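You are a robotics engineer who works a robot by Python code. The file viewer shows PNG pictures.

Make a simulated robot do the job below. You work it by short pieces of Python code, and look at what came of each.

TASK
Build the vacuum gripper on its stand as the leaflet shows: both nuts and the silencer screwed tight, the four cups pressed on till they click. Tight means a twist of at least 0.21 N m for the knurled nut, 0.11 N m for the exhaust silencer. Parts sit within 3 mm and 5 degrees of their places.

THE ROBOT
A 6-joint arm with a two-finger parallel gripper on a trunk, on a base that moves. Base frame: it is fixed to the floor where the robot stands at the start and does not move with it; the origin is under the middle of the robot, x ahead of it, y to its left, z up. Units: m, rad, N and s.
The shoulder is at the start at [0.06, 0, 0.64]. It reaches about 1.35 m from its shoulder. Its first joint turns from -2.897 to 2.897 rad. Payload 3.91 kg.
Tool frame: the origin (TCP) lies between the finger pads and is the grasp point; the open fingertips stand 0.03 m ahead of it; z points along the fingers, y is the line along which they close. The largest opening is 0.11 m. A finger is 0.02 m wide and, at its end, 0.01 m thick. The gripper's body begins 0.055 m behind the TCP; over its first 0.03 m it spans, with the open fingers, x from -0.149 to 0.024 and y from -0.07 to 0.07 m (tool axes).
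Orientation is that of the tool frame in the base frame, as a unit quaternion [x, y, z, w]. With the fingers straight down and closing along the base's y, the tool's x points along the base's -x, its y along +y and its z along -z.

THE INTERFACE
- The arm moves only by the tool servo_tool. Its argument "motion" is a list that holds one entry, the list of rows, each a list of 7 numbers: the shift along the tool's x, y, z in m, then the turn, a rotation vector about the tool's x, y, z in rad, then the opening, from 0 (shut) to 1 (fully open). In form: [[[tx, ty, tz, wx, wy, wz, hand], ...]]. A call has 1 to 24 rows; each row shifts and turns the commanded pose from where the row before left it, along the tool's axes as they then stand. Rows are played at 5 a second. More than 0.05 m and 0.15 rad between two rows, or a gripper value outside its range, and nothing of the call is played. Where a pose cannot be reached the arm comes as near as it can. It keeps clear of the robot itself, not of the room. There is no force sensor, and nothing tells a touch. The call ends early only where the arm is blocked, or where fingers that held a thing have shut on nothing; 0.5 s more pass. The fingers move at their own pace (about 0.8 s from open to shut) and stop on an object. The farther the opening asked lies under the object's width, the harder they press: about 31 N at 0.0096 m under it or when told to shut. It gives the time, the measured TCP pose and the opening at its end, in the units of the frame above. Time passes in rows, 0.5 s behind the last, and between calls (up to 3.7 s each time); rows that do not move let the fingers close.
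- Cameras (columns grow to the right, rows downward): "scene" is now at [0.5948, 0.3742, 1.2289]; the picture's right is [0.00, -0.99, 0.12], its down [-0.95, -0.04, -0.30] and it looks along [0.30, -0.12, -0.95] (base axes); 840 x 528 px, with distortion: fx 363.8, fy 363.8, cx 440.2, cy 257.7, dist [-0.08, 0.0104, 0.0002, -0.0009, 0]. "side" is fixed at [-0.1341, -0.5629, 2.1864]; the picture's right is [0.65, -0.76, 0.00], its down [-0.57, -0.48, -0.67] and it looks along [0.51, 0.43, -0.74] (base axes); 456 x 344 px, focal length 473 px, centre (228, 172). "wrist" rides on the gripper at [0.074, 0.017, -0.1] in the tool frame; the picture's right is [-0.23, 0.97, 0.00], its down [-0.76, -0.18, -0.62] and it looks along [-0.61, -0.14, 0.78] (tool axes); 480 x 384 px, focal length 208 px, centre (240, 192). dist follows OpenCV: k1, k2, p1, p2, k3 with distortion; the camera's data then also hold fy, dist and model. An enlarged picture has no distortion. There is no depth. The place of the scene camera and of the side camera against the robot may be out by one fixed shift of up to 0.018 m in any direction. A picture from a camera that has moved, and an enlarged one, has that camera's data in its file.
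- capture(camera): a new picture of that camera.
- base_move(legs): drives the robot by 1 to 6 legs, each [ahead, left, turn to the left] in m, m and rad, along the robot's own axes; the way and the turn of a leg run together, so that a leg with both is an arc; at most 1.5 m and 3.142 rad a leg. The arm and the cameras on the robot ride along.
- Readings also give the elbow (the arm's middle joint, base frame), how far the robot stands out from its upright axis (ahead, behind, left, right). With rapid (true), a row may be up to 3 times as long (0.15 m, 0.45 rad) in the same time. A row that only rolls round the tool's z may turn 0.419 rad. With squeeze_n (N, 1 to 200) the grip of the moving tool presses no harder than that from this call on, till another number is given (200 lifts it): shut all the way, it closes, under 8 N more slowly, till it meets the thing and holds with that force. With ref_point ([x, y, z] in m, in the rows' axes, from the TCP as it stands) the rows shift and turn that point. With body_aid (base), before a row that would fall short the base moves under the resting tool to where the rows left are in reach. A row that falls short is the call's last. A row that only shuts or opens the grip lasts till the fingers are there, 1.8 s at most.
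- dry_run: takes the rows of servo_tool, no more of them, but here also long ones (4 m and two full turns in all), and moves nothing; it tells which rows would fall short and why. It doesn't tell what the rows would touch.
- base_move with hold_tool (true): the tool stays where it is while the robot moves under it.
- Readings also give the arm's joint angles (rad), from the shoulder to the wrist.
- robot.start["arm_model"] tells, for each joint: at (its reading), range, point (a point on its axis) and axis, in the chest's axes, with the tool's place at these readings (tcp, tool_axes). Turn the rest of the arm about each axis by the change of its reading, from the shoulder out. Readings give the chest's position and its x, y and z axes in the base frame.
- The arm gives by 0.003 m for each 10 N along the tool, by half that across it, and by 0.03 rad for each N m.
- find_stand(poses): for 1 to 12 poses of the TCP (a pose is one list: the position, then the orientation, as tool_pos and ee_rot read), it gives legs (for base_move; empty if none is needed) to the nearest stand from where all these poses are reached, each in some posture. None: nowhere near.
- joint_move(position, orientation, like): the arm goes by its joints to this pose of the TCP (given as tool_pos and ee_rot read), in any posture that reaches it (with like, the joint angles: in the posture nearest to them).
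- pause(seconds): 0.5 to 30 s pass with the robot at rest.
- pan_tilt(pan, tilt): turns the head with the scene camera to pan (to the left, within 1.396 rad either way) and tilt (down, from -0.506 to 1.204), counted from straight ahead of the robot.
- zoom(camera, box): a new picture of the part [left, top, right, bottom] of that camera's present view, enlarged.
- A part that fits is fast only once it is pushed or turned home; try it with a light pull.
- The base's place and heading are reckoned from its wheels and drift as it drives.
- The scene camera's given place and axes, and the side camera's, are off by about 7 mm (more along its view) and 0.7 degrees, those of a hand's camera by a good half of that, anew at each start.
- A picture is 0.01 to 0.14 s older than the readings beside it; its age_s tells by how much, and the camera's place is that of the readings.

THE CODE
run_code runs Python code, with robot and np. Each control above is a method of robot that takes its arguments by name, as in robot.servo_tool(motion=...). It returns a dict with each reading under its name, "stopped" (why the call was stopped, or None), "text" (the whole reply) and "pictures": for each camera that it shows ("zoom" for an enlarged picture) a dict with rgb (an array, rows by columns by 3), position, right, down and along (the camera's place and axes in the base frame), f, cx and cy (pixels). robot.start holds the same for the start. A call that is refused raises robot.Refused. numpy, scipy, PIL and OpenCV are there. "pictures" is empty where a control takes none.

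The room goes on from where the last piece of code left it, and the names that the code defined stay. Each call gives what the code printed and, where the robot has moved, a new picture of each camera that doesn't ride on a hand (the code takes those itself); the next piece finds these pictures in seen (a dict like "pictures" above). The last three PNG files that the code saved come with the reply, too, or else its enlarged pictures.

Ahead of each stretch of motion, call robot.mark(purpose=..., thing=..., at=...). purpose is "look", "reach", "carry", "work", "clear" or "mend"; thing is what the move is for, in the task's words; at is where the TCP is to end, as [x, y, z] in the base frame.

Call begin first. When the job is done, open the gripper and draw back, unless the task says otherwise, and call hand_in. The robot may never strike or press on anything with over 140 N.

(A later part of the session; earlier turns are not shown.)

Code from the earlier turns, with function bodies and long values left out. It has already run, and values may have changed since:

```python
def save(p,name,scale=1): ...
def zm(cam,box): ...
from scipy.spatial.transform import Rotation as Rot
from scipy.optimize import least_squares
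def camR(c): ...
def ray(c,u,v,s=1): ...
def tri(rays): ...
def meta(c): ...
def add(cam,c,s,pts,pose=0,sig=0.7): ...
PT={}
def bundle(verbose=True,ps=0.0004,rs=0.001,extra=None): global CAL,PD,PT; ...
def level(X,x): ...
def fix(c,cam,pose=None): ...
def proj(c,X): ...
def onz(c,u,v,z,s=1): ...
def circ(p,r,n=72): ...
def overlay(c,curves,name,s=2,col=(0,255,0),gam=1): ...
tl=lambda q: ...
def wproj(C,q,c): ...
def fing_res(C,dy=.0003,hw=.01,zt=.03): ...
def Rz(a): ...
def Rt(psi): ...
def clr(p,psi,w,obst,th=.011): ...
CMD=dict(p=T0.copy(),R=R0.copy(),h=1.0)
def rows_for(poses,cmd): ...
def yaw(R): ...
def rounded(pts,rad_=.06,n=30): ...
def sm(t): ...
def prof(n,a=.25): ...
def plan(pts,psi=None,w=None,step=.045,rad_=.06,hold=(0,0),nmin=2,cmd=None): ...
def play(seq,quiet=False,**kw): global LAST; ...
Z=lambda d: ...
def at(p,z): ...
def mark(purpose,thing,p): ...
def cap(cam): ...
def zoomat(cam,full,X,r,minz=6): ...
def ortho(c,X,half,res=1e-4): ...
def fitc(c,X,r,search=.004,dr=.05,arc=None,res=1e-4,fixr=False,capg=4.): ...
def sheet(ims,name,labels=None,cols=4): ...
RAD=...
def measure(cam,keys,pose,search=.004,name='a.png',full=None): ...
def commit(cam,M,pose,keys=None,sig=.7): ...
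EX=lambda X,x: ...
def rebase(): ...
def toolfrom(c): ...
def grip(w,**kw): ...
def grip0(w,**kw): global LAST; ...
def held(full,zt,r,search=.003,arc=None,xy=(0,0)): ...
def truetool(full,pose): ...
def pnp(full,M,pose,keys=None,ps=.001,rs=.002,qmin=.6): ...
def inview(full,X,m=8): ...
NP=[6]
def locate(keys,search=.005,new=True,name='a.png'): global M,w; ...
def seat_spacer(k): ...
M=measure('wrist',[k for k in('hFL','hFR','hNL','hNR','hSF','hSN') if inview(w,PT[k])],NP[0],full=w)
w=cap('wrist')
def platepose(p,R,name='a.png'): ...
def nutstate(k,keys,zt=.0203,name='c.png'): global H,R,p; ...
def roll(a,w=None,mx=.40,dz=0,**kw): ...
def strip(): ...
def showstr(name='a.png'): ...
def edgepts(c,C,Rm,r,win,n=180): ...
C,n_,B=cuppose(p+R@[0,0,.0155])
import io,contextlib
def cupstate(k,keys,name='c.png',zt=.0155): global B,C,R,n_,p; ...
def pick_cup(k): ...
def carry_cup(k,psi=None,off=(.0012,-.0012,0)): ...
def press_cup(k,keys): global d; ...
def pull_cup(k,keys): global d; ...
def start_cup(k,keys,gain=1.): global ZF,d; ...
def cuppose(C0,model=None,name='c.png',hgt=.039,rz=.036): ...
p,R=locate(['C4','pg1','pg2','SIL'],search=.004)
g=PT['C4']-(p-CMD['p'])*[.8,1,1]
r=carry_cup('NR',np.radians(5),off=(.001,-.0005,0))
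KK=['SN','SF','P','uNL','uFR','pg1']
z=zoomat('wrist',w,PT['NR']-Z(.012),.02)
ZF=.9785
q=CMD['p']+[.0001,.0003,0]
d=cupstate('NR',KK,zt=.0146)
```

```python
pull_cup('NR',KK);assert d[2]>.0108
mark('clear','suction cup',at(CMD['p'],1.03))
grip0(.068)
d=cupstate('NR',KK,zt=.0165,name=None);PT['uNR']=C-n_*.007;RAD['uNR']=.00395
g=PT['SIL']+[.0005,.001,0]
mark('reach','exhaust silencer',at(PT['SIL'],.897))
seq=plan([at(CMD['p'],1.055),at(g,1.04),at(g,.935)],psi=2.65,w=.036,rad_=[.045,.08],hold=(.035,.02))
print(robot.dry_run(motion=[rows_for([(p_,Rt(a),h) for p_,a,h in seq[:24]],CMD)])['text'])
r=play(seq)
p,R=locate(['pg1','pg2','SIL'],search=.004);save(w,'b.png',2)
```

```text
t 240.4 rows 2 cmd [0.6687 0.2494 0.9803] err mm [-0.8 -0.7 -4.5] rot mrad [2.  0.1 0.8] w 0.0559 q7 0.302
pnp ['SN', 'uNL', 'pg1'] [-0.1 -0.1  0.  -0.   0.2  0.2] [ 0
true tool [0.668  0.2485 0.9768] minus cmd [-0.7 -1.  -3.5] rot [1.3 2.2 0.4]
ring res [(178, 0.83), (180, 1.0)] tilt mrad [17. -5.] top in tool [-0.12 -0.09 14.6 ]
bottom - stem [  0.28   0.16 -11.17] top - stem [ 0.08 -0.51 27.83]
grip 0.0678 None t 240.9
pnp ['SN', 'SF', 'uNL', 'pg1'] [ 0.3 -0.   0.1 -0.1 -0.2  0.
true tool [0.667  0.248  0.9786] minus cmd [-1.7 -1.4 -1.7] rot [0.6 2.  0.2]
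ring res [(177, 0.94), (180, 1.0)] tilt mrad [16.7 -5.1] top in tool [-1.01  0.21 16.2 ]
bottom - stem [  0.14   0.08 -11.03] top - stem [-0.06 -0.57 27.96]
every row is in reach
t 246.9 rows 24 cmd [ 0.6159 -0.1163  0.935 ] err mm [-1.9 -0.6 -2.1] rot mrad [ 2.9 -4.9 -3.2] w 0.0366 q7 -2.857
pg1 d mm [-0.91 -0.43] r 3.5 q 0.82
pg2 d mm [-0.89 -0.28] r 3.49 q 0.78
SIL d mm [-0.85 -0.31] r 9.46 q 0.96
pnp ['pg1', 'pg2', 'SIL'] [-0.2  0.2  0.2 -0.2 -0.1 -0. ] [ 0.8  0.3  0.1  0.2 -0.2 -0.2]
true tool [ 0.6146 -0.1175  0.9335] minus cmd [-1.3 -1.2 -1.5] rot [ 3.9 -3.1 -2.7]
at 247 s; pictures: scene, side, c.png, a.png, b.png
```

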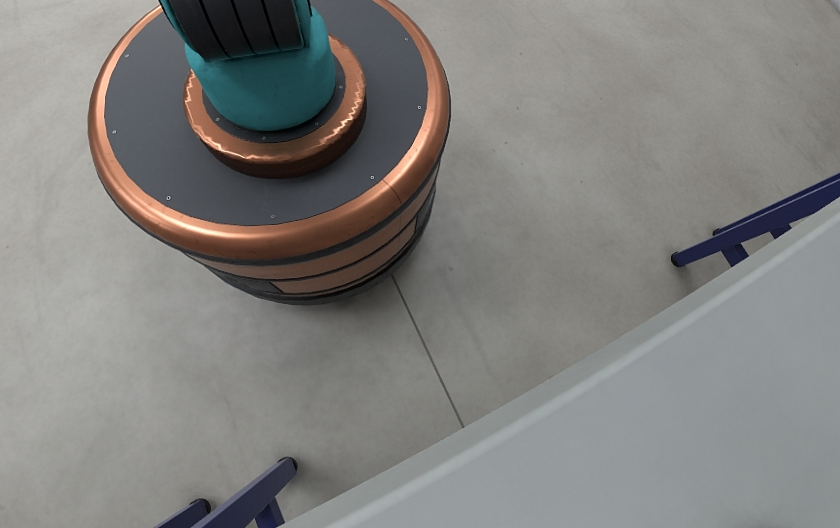

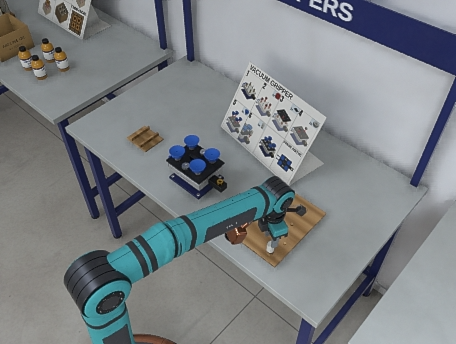

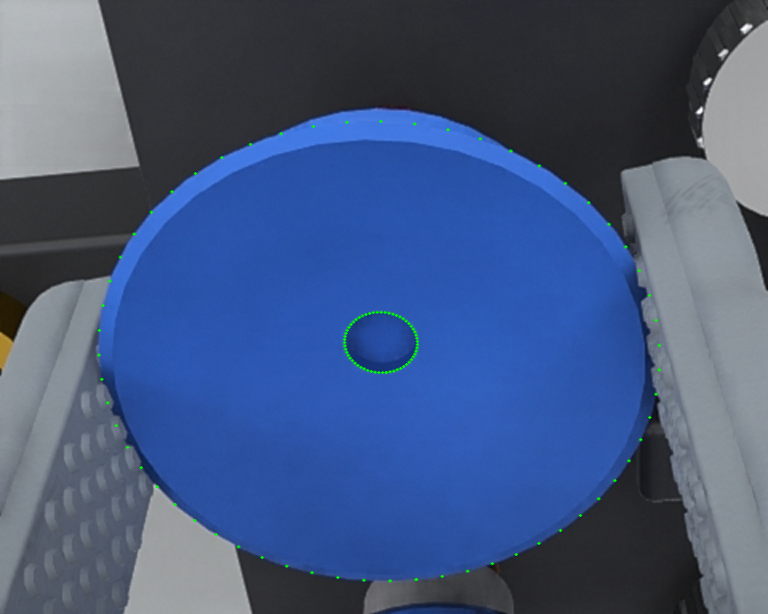

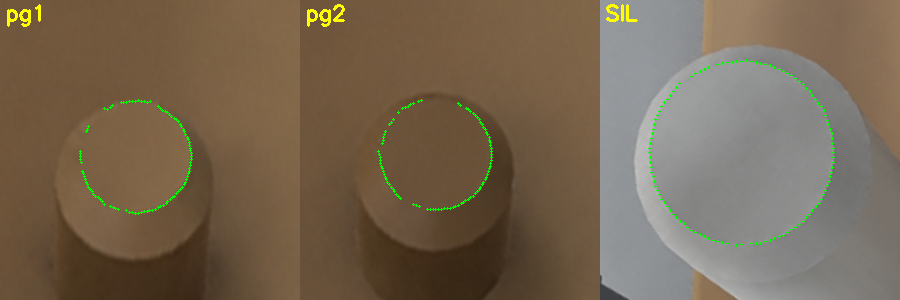

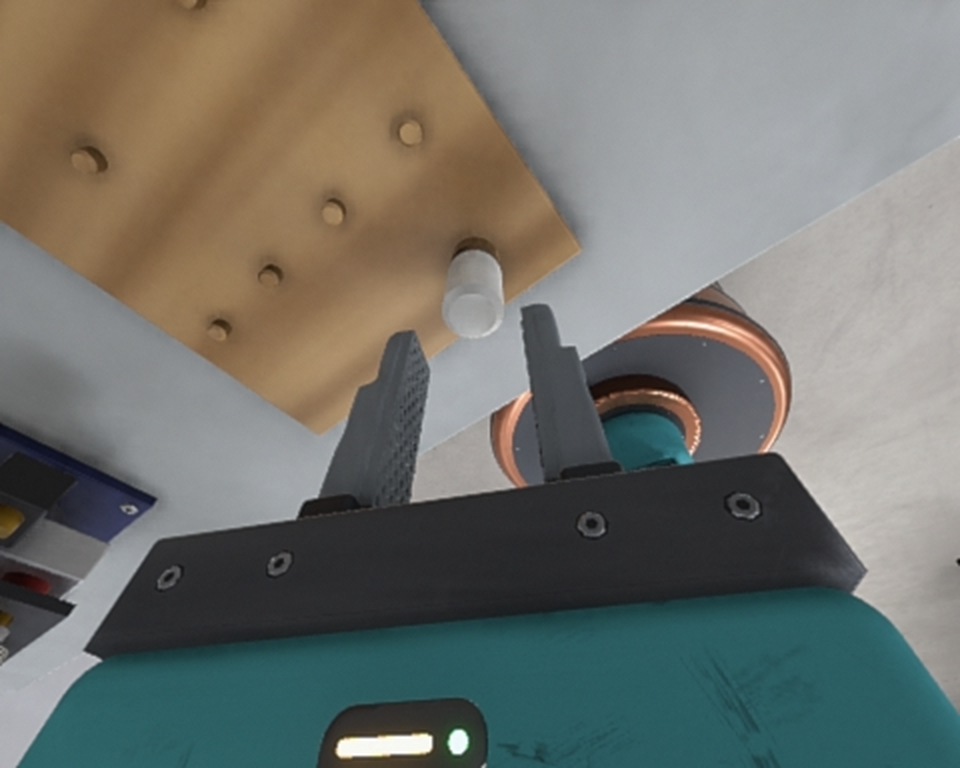

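```python
e=PT['SIL']-p;g=CMD['p']+[e[0]*.7,0,e[2]]
r=play(plan([at(g,.915),at(g,g[2]+.008)],step=.018,rad_=.015))
p,R=locate(['pg1','pg2','SIL'],search=.003)
print('sil in tool',R.T@(PT['SIL']-p)*1000)
z=zoomat('wrist',w,PT['SIL']-Z(.02),.03);save(z,'b.png',2)
```

```text
t 248.0 rows 4 cmd [ 0.6165 -0.1163  0.8946] err mm [-3.  -0.  -2.1] rot mrad [ 5.3 -3.4 -3.2] w 0.0366 q7 -2.855
pg1 d mm [-1.23 -1.9 ] r 3.48 q 0.88
pg2 d mm [-1.18 -1.57] r 3.49 q 0.88
SIL d mm [-0.93 -1.49] r 9.43 q 0.98
pnp ['pg1', 'pg2', 'SIL'] [-0.3  0.2  0.4 -0.2 -0.2  0. ] [ 1.1  1.2  0.4  0.4 -0.1 -0.4]
true tool [ 0.6146 -0.1169  0.8928] minus cmd [-1.9 -0.7 -1.8] rot [ 3.9 -2.6 -2.6]
sil in tool [ 0.8574 -0.0349  7.7746]
at 248 s; pictures: scene, side, a.png, b.png
```

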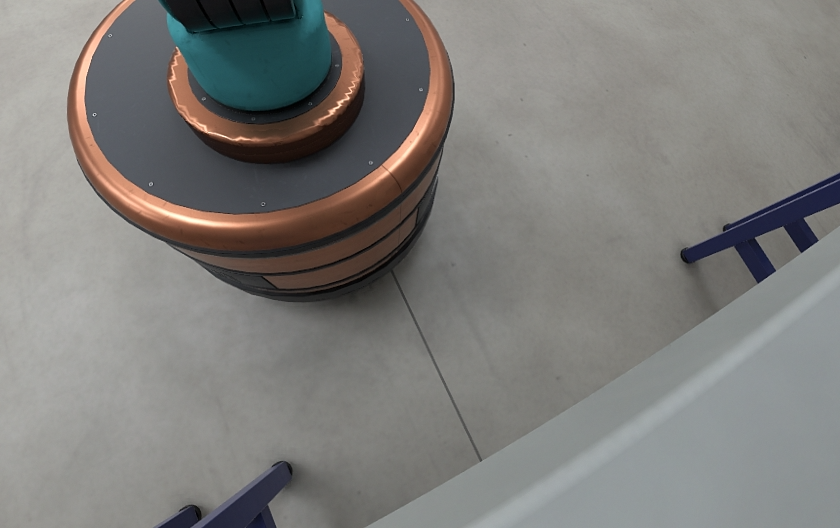

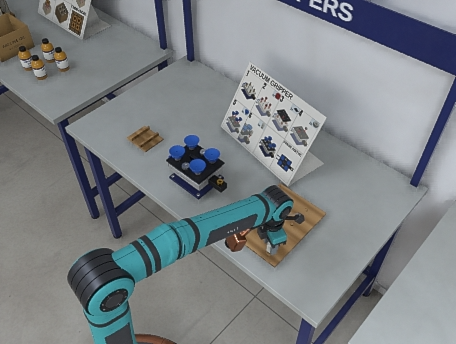

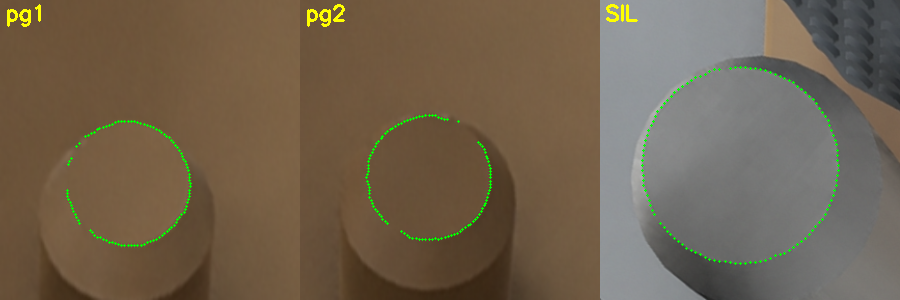

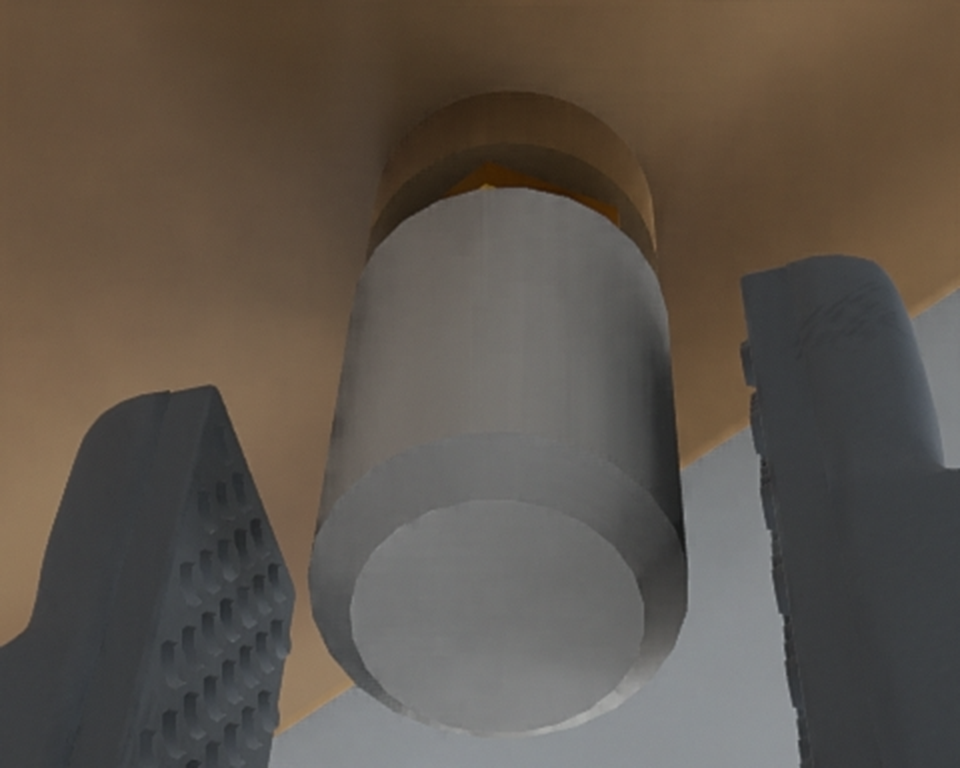

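```python
z_sil0=z;P_sil0=NP[0]
dd=(PT['SIL']-p)*.7
r=play([(CMD['p']+[dd[0],dd[1],0],CMD['psi'],0)]*2,squeeze_n=22)
assert .02<r['width']<.028
t=PT['P']+[.001,0,0]
mark('carry','exhaust silencer',at(PT['P'],.957))
seq=plan([at(CMD['p'],1.005),at(t,1.005),at(t,.973)],psi=3.18,step=.04,rad_=[.085,.03],hold=(.03,.02))
print(robot.dry_run(motion=[rows_for([(p_,Rt(a),h) for p_,a,h in seq],CMD)])['text'])
r=play(seq)
KK=['P','uFR','uNR','SF','SN','pg1','pg2']
p,R=locate(KK,search=.003);save(w,'b.png',2)
H=held(w,.0078,.00942)
z=zoomat('wrist',w,p-Z(.035),.03);save(z,'c.png',2)
```

```text
t 249.1 rows 2 cmd [ 0.617  -0.1165  0.8946] err mm [-3.1  0.1 -2.6] rot mrad [ 7.8 -1.9 -3.2] w 0.0236 q7 -2.855
every row is in reach
t 253.0 rows 14 cmd [0.7031 0.1745 0.973 ] err mm [-0.8 -1.8 -2.5] rot mrad [ 2.1 -4.  -4.4] w 0.0236 q7 -2.911
P d mm [ 0.24 -1.02] r 11.02 q 0.6
uFR d mm [ 0.23 -0.84] r 3.97 q 1.0
uNR d mm [ 0.52 -1.21] r 3.93 q 1.0
SF d mm [ 2.44 -0.81] r 2.61 q 0.22
SN d mm [ 2.8  -0.55] r 2.86 q 0.37
pg1 d mm [-0.09 -0.93] r 3.5 q 0.98
pg2 d mm [-0.23 -1.08] r 3.5 q 0.91
pnp ['uFR', 'uNR', 'pg1', 'pg2'] [ 1.1 -0.1 -1.6  0.7  0.1 -0.2 -0.2 -0.5] [-0.1  0.7  0.2  1.6  0.2  0.7]
true tool [0.7038 0.1721 0.9709] minus cmd [ 0.7 -2.4 -2.1] rot [ 1.2 -1.6 -5.3]
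held: at given z [ 0.16 -0.45  7.8 ] r 9.54 by size [ 1.14 -0.18  6.48] q 0.92
at 253 s; pictures: scene, side, a.png, b.png, c.png
```

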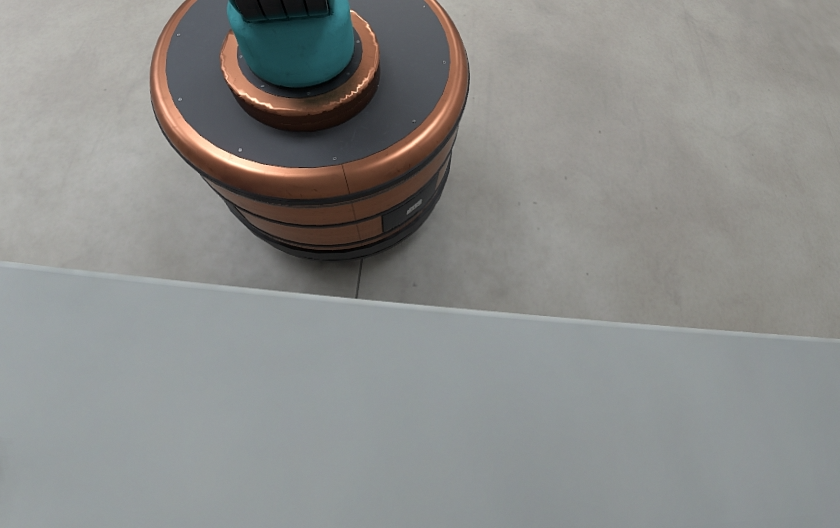

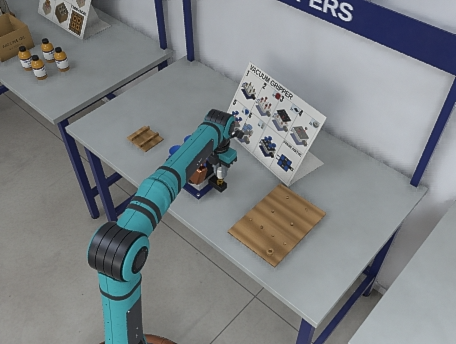

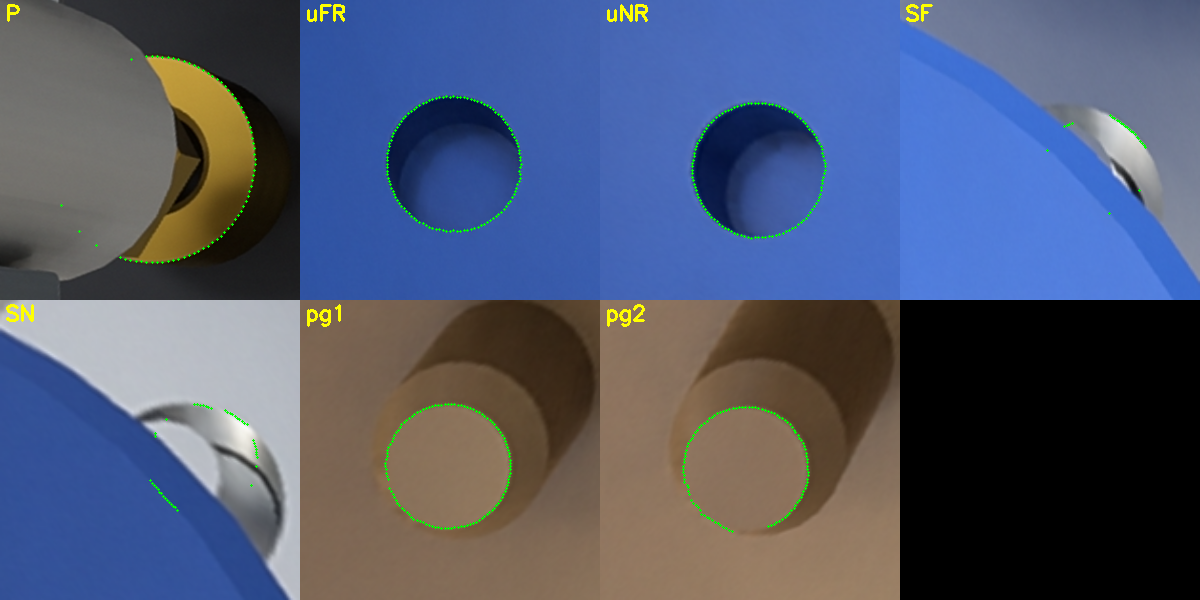

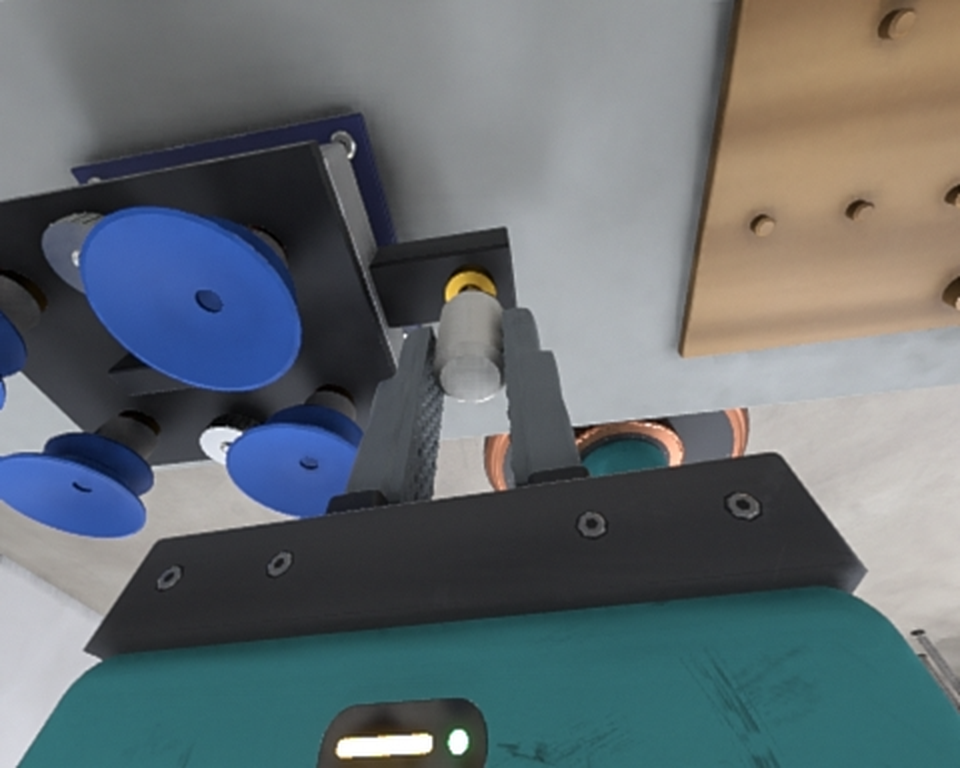

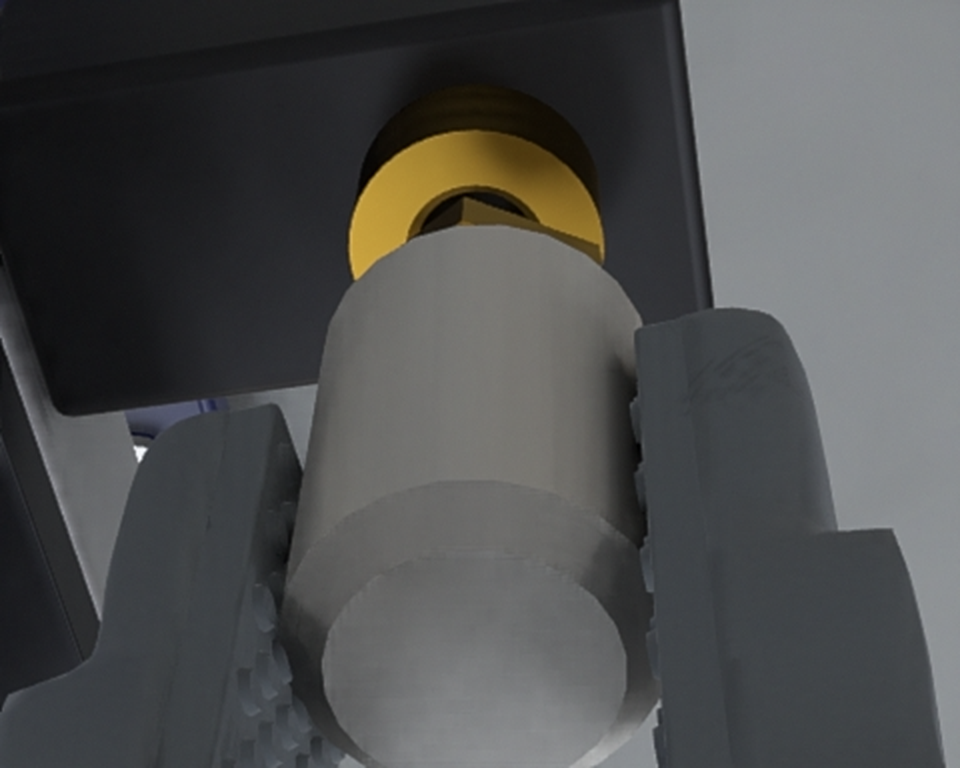

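```python
SILM=[(0,.00942,180),(.003,.01245,70),(.037,.01245,60)]
def silpose(c,C0,name=None,model=None):
    model=model or SILM;o=c['position'];Rc=camR(c);x=np.zeros(5);a0=np.arctan2(*(o-C0)[1::-1])
    def pose_(x): return C0+x[:3],Rot.from_rotvec([x[3],x[4],0]).as_matrix()
    def back(e): return np.c_[(e-[c['cx'],c['cy']])/c['f'],np.ones(len(e))]@Rc.T
    for win in(.0011,.0006,.0004):
        C,Rm=pose_(x);D=[]
        for dz,r_,arc in model:
            cc=C-Rm[:,2]*dz;d=back(edgepts(c,cc,Rm,r_,win));X=o+d*((cc[2]-o[2])/d[:,2])[:,None]-cc
            D.append(d[abs(np.angle(np.exp(1j*(np.arctan2(X[:,1],X[:,0])-a0))))<=np.radians(arc)])
        def res(x,sep=False):
            C,Rm=pose_(x);n=Rm[:,2];out=[]
            for (dz,r_,_),d in zip(model,D):
                cc=C-n*dz;X=o+d*(((cc-o)@n)/(d@n))[:,None];out.append((np.linalg.norm(X-cc,axis=1)-r_)*1e4)
            return out if sep else np.concatenate(out)
        x=least_squares(res,x,loss='cauchy',f_scale=.7,x_scale=[.001]*3+[.02]*2).x
    C,Rm=pose_(x);print([(len(a),round(float(np.median(a))/10,2),round(float((abs(a)<1.5).mean()),2)) for a in res(x,True) if len(a)],'tilt',(x[3:]*1000).round(1),'top',C)
    if name:
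        t=np.linspace(0,2*np.pi,60);U=np.stack([np.cos(t),np.sin(t),0*t],1)@Rm.T
        overlay(c,[C-Rm[:,2]*dz+r_*U for dz,r_,_ in model],name,2)
    return C,Rm[:,2]
print(PT['SIL']);silpose(fix(z_sil0,'wrist',P_sil0),PT['SIL'],'a.png')
p,R=pnp(w,M,NP[0],['P','uFR','uNR','pg1','pg2'],qmin=.5)
z=zoomat('wrist',w,p-Z(.025),.028)
C,n_=silpose(fix(z,'wrist',NP[0]),p+R@H['t2'],'b.png');print(R.T@(C-p)*1000,'tip - port',(C-n_*.053-PT['P'])*1000)
s2=zoomat('side',cap('side'),PT['P']+Z(.02),.03);overlay(fix(s2,'side'),[circ(C-n_*.053,.005,20),circ(PT['P'],.011,30)],'c.png',2.5,gam=.7);
```

```text
[ 0.6154 -0.1173  0.885 ]
[(180, 0.0, 0.96), (66, -0.03, 0.94), (60, 0.0, 0.97)] tilt [1.  0.4] top [ 0.6156 -0.1175  0.8855]
pnp ['P', 'uFR', 'uNR', 'pg1', 'pg2'] [-0.7  0.5  1.3 -0.5 -1.3  0.9  0.3 -0.3 -0.1 -0.5] [-0.1  0.8  0.1  1.   0.6  1.2]
true tool [0.7038 0.1722 0.9708] minus cmd [ 0.7 -2.3 -2.2] rot [ 0.7 -1.3 -4.8]
[(175, 0.01, 0.95), (67, -0.03, 0.85), (60, -0.0, 0.97)] tilt [-2.8 -0.8] top [0.7049 0.1724 0.9643]
[ 1.0849 -0.1953  6.5451] tip - port [ 2.8299 -2.1815 11.151 ]
at 253 s; pictures: a.png, b.png, c.png
```

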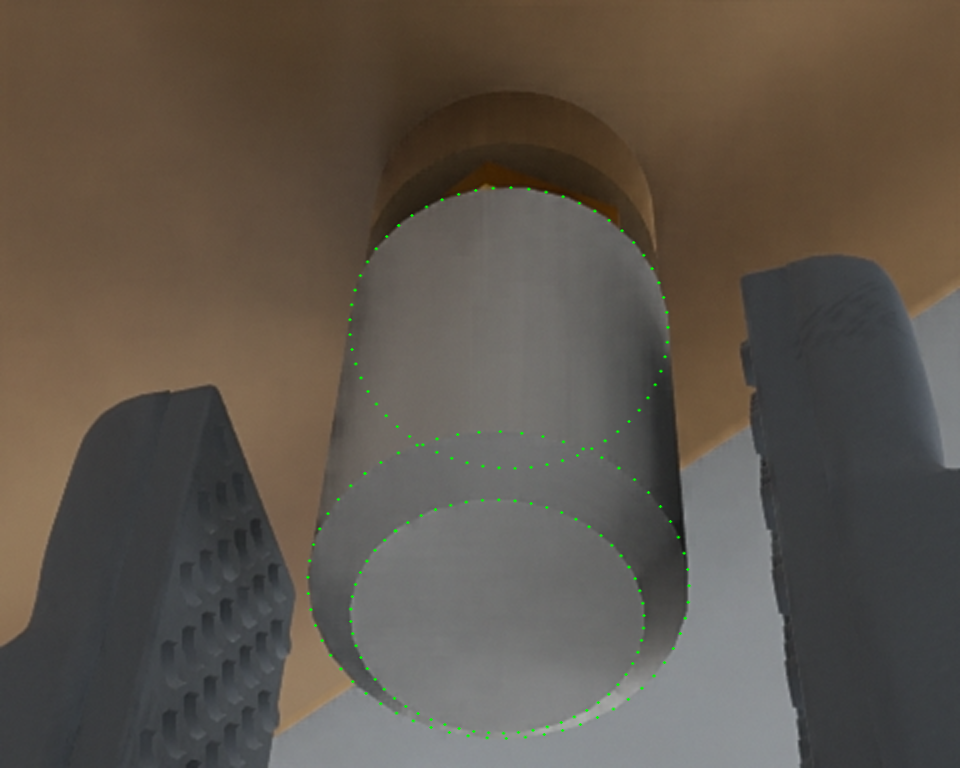

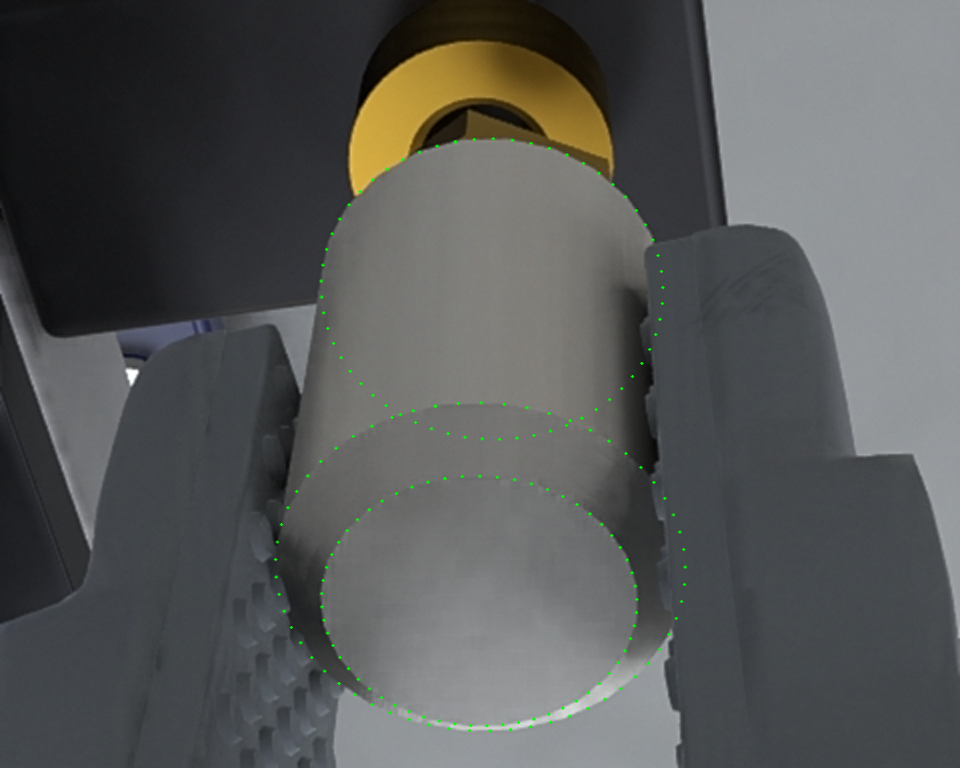

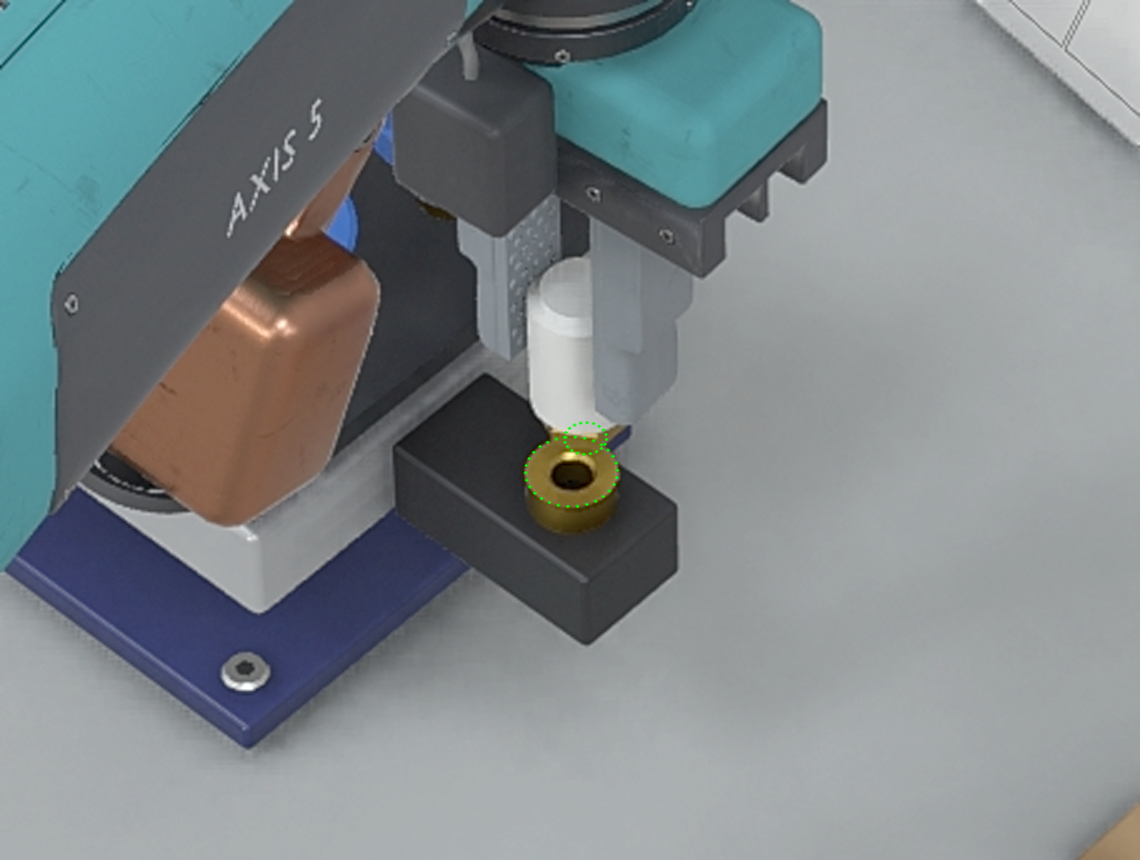

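```python
TS=R.T@(C-p)
def silstate(name='c.png',keys=('P','uFR','uNR','uFL','uNL','SN','SF','pg1','pg2')):
    global p,R,C,n_,TS,zS
    with contextlib.redirect_stdout(io.StringIO()):
        try: locate(list(keys),search=.003,name=None)
        except Exception as e_: pass
        good=[k for k in M if M[k]['q']>(.4 if k=='P' else .75) and abs(M[k]['r']/RAD[k]-1)<.03]
    p,R=pnp(w,M,NP[0],good,qmin=.3)
    with contextlib.redirect_stdout(io.StringIO()): H=held(w,TS[2],.00942)
    zS=zoomat('wrist',w,p-Z(.025),.028)
    C,n_=silpose(fix(zS,'wrist',NP[0]),p+R@(H['t2'] if H['q']>.7 else TS));TS=R.T@(C-p)
    print('in tool',(TS*1000).round(2),'tip - port',((C-n_*.053-PT['P'])*1000).round(2),'top over port',round((C-PT['P'])[2]*1000,2))
    if name: overlay(zS,[],name,1.6,gam=.7)
    return PT['P']-(C-n_*.053)
r=play(plan([CMD['p']+[-.0023,.002,-.010]],step=.007))
d=silstate()
```

```text
t 253.9 rows 2 cmd [0.7008 0.1765 0.963 ] err mm [ 1.  -0.5 -2.5] rot mrad [ 0.1 -6.  -4.4] w 0.0236 q7 -2.906
pnp ['P', 'uFR', 'uNR', 'uNL', 'pg1', 'pg2'] [-1.2  0.4  1.8 -0.5 -1.4  0.5 -0.5  0.3  0.3 -0.2  0.2 -0.6] [ 1.7  0.5  0.7  0.8  1.3 -0.1]
true tool [0.7017 0.1749 0.9614] minus cmd [ 0.9 -1.5 -1.6] rot [ 1.2 -2.8 -5.6]
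[(177, 0.01, 0.94), (66, -0.02, 0.86), (60, -0.0, 0.98)] tilt [-1.8 -2.4] top [0.7028 0.1752 0.9549]
in tool [ 1.12 -0.19  6.51] tip - port [0.84 0.61 1.8 ] top over port 54.8
at 254 s; pictures: scene, side, c.png
```

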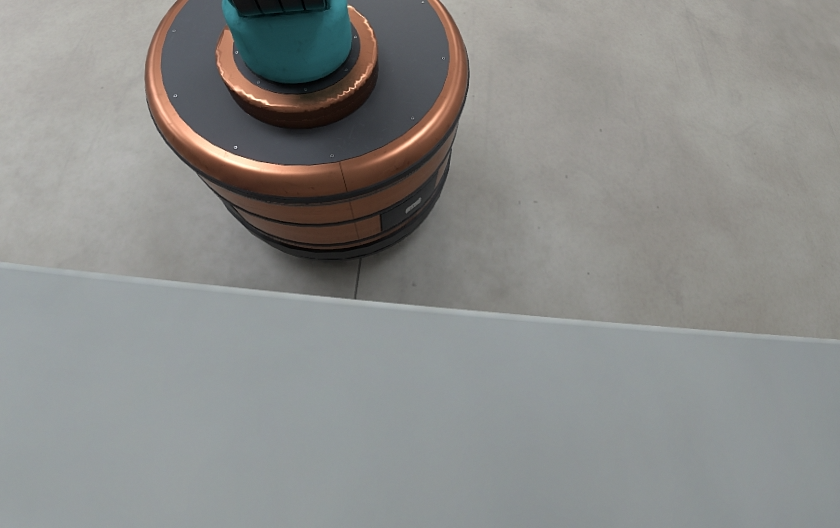

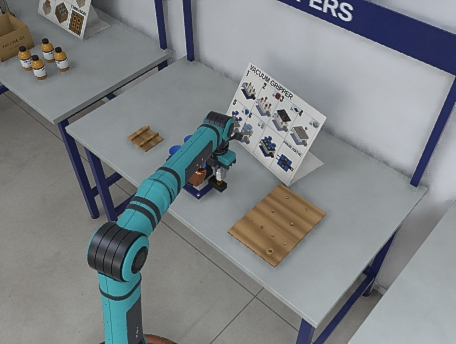

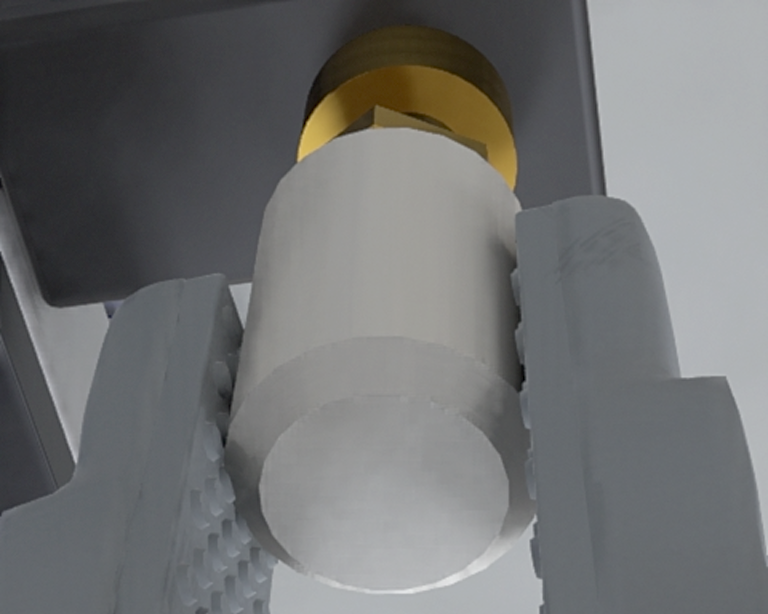

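```python
q=CMD['p']+[-.0007,-.0003,0]
r=play([(q-Z(d_),CMD['psi'],0) for d_ in (.001,.004,.007)])
d=silstate()
```

```text
t 254.7 rows 3 cmd [0.7001 0.1762 0.956 ] err mm [-1.  -1.   2.9] rot mrad [ 2.1 -6.  -4.4] w 0.0236 q7 -2.906
pnp ['P', 'uFR', 'uNR', 'uNL', 'pg1', 'pg2'] [-1.3  0.4  1.9 -0.7 -1.5  0.5 -0.4  0.5  0.3 -0.1  0.2 -0.5] [ 1.2  0.4  0.7  1.2  2.2 -0.6]
true tool [0.7009 0.174  0.9583] minus cmd [ 0.8 -2.2  2.3] rot [ 1.7 -3.2 -6.2]
[(176, 0.0, 0.95), (69, -0.03, 0.83), (60, -0.0, 0.98)] tilt [ 0.8 -0.2] top [0.7023 0.1742 0.9516]
in tool [ 1.37 -0.16  6.73] tip - port [ 0.22 -0.22 -1.51] top over port 51.49
at 255 s; pictures: scene, side, c.png
```

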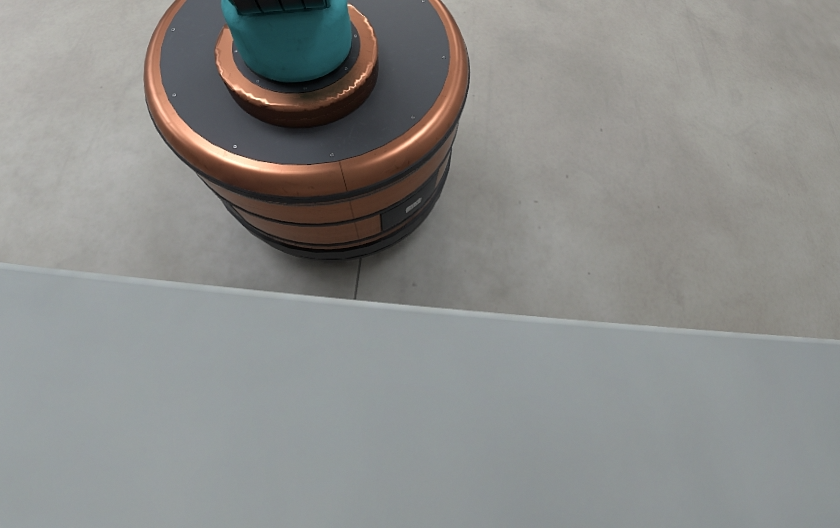

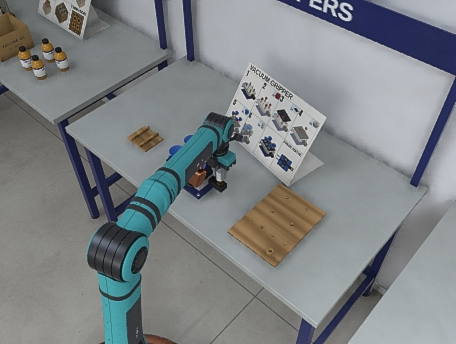

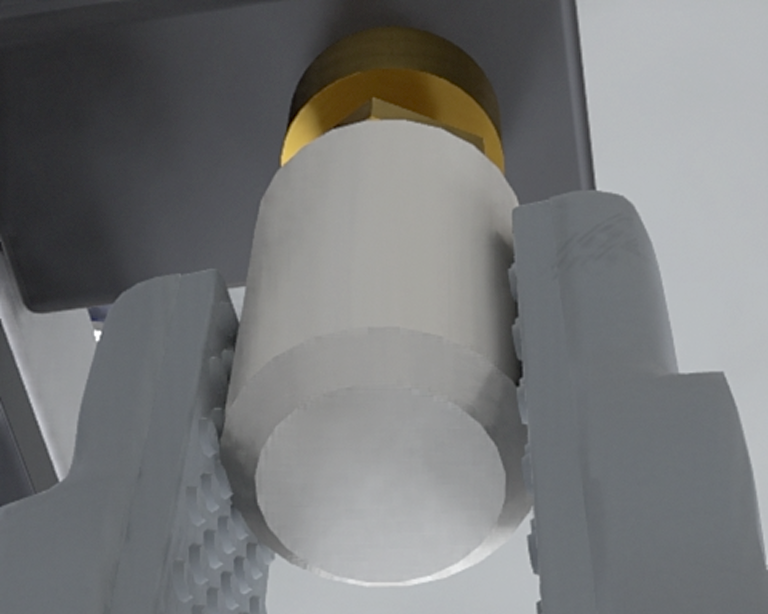

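```python
mark('work','exhaust silencer',CMD['p']-Z(.002))
off=np.array([.0013,-.0001,0]);AX=CMD['p']+CMD['R']@off
v=np.ones(16);v[0]=v[-1]=.5;f=np.cumsum(v)/v.sum();ps0=CMD['psi']
seq=[(AX-Rt(ps0-5.82*x)@off,ps0-5.82*x,0) for x in f]
try: r=play(seq)
except robot.Refused as e_:
    print('refused',e_); r=play(seq,rapid=True)
d=silstate()
```

```text
t 258.3 rows 16 cmd [0.7003 0.1756 0.956 ] err mm [-0.3 -1.5  0.6] rot mrad [-1.9 -0.5 -2.4] w 0.0236 q7 2.911
pnp ['P', 'uFR', 'uNR', 'SN', 'pg1', 'pg2'] [-1.4 -0.8  1.7  0.5 -1.5 -0.3 -0.7  0.4  0.6 -0.1  0.8 -0.4] [2.  0.5 0.1 0.4 0.1 0.2]
true tool [0.7013 0.1736 0.9571] minus cmd [ 1.  -2.   1.1] rot [-1.7 -0.6 -3. ]
[(179, 0.0, 0.96), (56, -0.02, 0.77), (60, 0.0, 0.97)] tilt [0.4 3. ] top [0.7025 0.1743 0.9505]
in tool [ 1.36 -0.08  6.6 ] tip - port [ 0.23 -0.15 -2.59] top over port 50.41
at 258 s; pictures: scene, side, c.png
```

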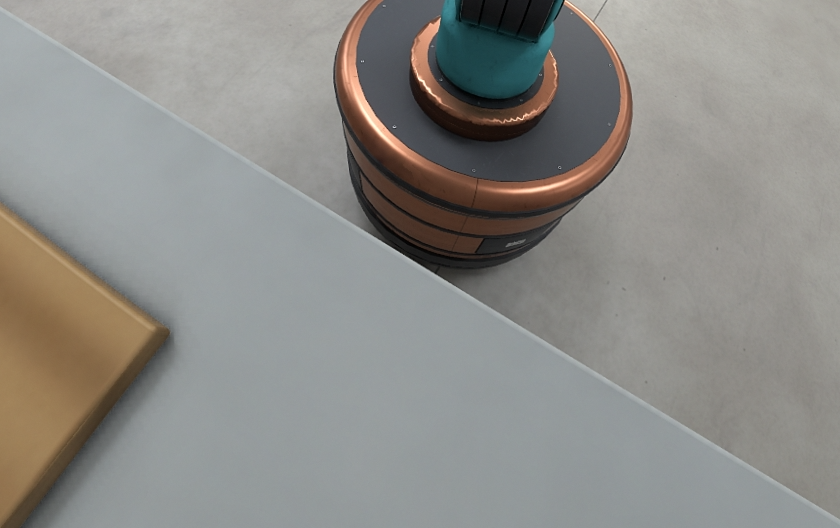

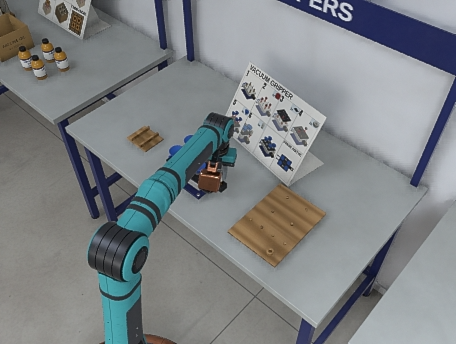

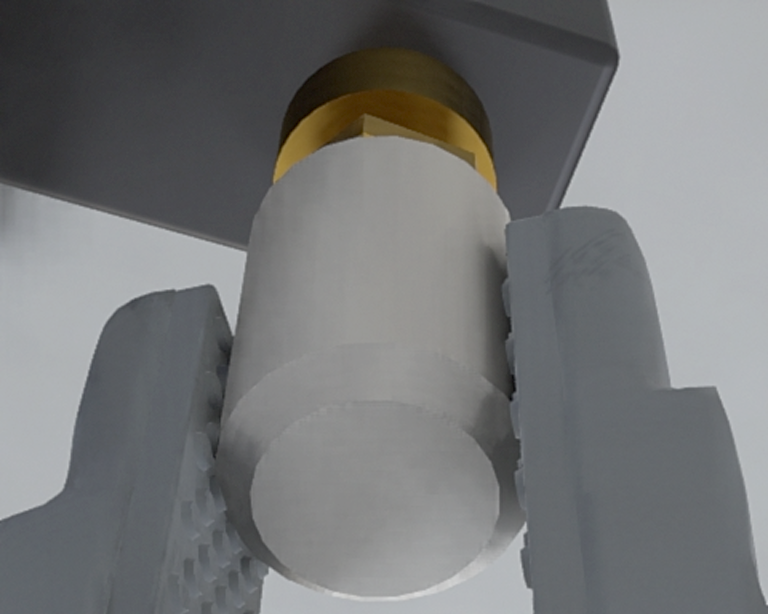

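```python
def roll2(a,to):
    n=int(np.ceil(abs(a)/.4))+1;v=np.ones(n);v[0]=v[-1]=.5;f=np.cumsum(v)/v.sum()
    return play([(CMD['p']+(to-CMD['p'])*x,CMD['psi']-a*x,CMD['h']) for x in f])
h=(C-PT['P'])[2];ims=[]
for i in range(3):
    grip0(.034)
    r=roll2(-5.85,np.array([.7013,.1763,CMD['p'][2]+(.002 if i==0 else 0)]));assert not r['stopped']
    grip0(0)
    silstate(name=None);ims.append(overlay(zS,[],None,1,gam=.7))
    r=roll(5.85,dz=.0011);assert not r['stopped']
    silstate(name=None);ims.append(overlay(zS,[],None,1,gam=.7));sheet(ims,'a.png',cols=2)
    h2=(C-PT['P'])[2]
    if not .0008<h-h2<.0016: print('advance',h-h2);break
    h=h2
```

```text
grip 0.0333 None t 258.9
t 262.8 rows 16 cmd [0.7013 0.1763 0.958 ] err mm [-0.2 -0.6 -2.3] rot mrad [ 2.1 -1.9 -2.4] w 0.0333 q7 -2.937
grip 0.0237 None t 263.6
pnp ['P', 'uFR', 'uNR', 'uNL', 'pg1', 'pg2'] [-1.3  0.4  1.8 -0.5 -1.5  0.5 -0.4  0.4  0.3 -0.2  0.2 -0.6] [ 1.2  1.3 -0.1  2.2  1.5  0.1]
true tool [0.702  0.1741 0.9556] minus cmd [ 0.7 -2.2 -2.4] rot [-0.4  2.4 -1.7]
[(178, 0.02, 0.97), (67, -0.02, 0.78), (60, -0.0, 0.95)] tilt [-0.9  1.8] top [0.7024 0.1743 0.9503]
in tool [ 0.35 -0.12  5.3 ] tip - port [ 0.17 -0.27 -2.77] top over port 50.22
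t 267.4 rows 16 cmd [0.7013 0.1763 0.9569] err mm [-1.4 -2.9 -2.3] rot mrad [-3.9 -1.  -8.7] w 0.0237 q7 2.918
pnp ['P', 'uFR', 'uNR', 'SN', 'pg1', 'pg2'] [-1.5  0.   1.7  0.2 -1.5 -0.3 -0.7  0.5  0.7 -0.3  0.9 -0.6] [1.  0.  1.1 0.9 0.6 1. ]
true tool [0.7021 0.174  0.9545] minus cmd [ 0.8 -2.3 -2.4] rot [-2.6  0.9 -9.8]
[(171, 0.02, 0.95), (63, -0.03, 0.73), (60, -0.0, 0.93)] tilt [-0.6 -0. ] top [0.7023 0.1743 0.9493]
in tool [ 0.34 -0.15  5.27] tip - port [ 0.24 -0.19 -3.85] top over port 49.15
grip 0.0339 None t 268.0
t 272.0 rows 16 cmd [0.7013 0.1763 0.9569] err mm [-0.6  0.2 -3.8] rot mrad [ 3.9  2.1 -4.4] w 0.0339 q7 -2.939
grip 0.024 None t 273.2
pnp ['P', 'uFR', 'uNR', 'uNL', 'pg1', 'pg2'] [-1.2  0.3  1.9 -0.4 -1.5  0.4 -0.7  0.2  0.4 -0.2  0.1 -0.6] [ 2.3  1.8  0.   2.2  1.7 -1.8]
true tool [0.7021 0.1741 0.9545] minus cmd [ 0.8 -2.2 -2.4] rot [ 2.1  4.8 -2.6]
[(158, 0.0, 0.95), (68, -0.02, 0.82), (60, -0.0, 0.97)] tilt [0.  2.7] top [0.7024 0.1742 0.9493]
in tool [ 0.41 -0.14  5.27] tip - port [ 0.22 -0.23 -3.87] top over port 49.13
t 277.2 rows 16 cmd [0.7013 0.1763 0.9558] err mm [-0.8 -0.4 -3. ] rot mrad [-3.9 -1.  -6.3] w 0.024 q7 2.918
pnp ['P', 'uFR', 'uNR', 'SN', 'pg1', 'pg2'] [-1.6 -0.4  1.7  0.3 -1.5 -0.4 -0.5  0.4  0.7 -0.   0.9 -0.4] [ 0.6  0.1 -0.2 -0.9  0.9 -0.1]
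true tool [0.7022 0.1741 0.9535] minus cmd [ 0.9 -2.2 -2.3] rot [-2.7  1.3 -9.5]
[(174, 0.0, 0.94), (62, -0.01, 0.85), (60, -0.0, 0.92)] tilt [0.2 0.4] top [0.7024 0.1743 0.9481]
in tool [ 0.32 -0.1   5.39] tip - port [ 0.28 -0.17 -5.01] top over port 47.99
grip 0.0336 None t 277.8
t 281.5 rows 16 cmd [0.7013 0.1763 0.9558] err mm [-0.5 -0.8 -3.2] rot mrad [ 6.   0.2 -4.4] w 0.0336 q7 -2.941
grip 0.0239 None t 282.7
pnp ['P', 'uFR', 'uNR', 'uNL', 'pg1', 'pg2'] [-1.5  0.5  1.8 -0.6 -1.6  0.5 -0.4  0.4  0.4 -0.1  0.3 -0.6] [1.7 1.3 0.6 0.3 1.8 0.2]
true tool [0.7023 0.1741 0.9536] minus cmd [ 1.  -2.2 -2.2] rot [ 2.6  3.6 -5. ]
[(172, 0.02, 0.97), (68, -0.03, 0.75), (60, -0.0, 0.98)] tilt [-0.4  1.2] top [0.7024 0.1742 0.948 ]
in tool [ 0.07 -0.17  5.66] tip - port [ 0.21 -0.24 -5.16] top over port 47.84
t 286.4 rows 16 cmd [0.7013 0.1763 0.9547] err mm [-0.2 -1.4 -3.5] rot mrad [ -2.4   1.4 -10.7] w 0.0239 q7 2.918
pnp ['uFR', 'uNR', 'SN', 'pg1', 'pg2'] [ 1.2  0.4 -1.9 -0.8 -0.2  0.6  0.1 -0.2  0.4 -0.6] [ 0.6  0.4 -0.6  1.   0.3 -0.2]
true tool [0.7024 0.1741 0.9526] minus cmd [ 1.1 -2.2 -2.1] rot [-1.8 -0.3 -9.5]
[(177, 0.0, 0.97), (62, -0.03, 0.84), (60, 0.0, 0.93)] tilt [ 0.8 -0.2] top [0.7024 0.1742 0.947 ]
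in tool [ 0.08 -0.11  5.63] tip - port [ 0.36 -0.24 -6.1 ] top over port 46.9
at 286 s; pictures: scene, side, a.png
```

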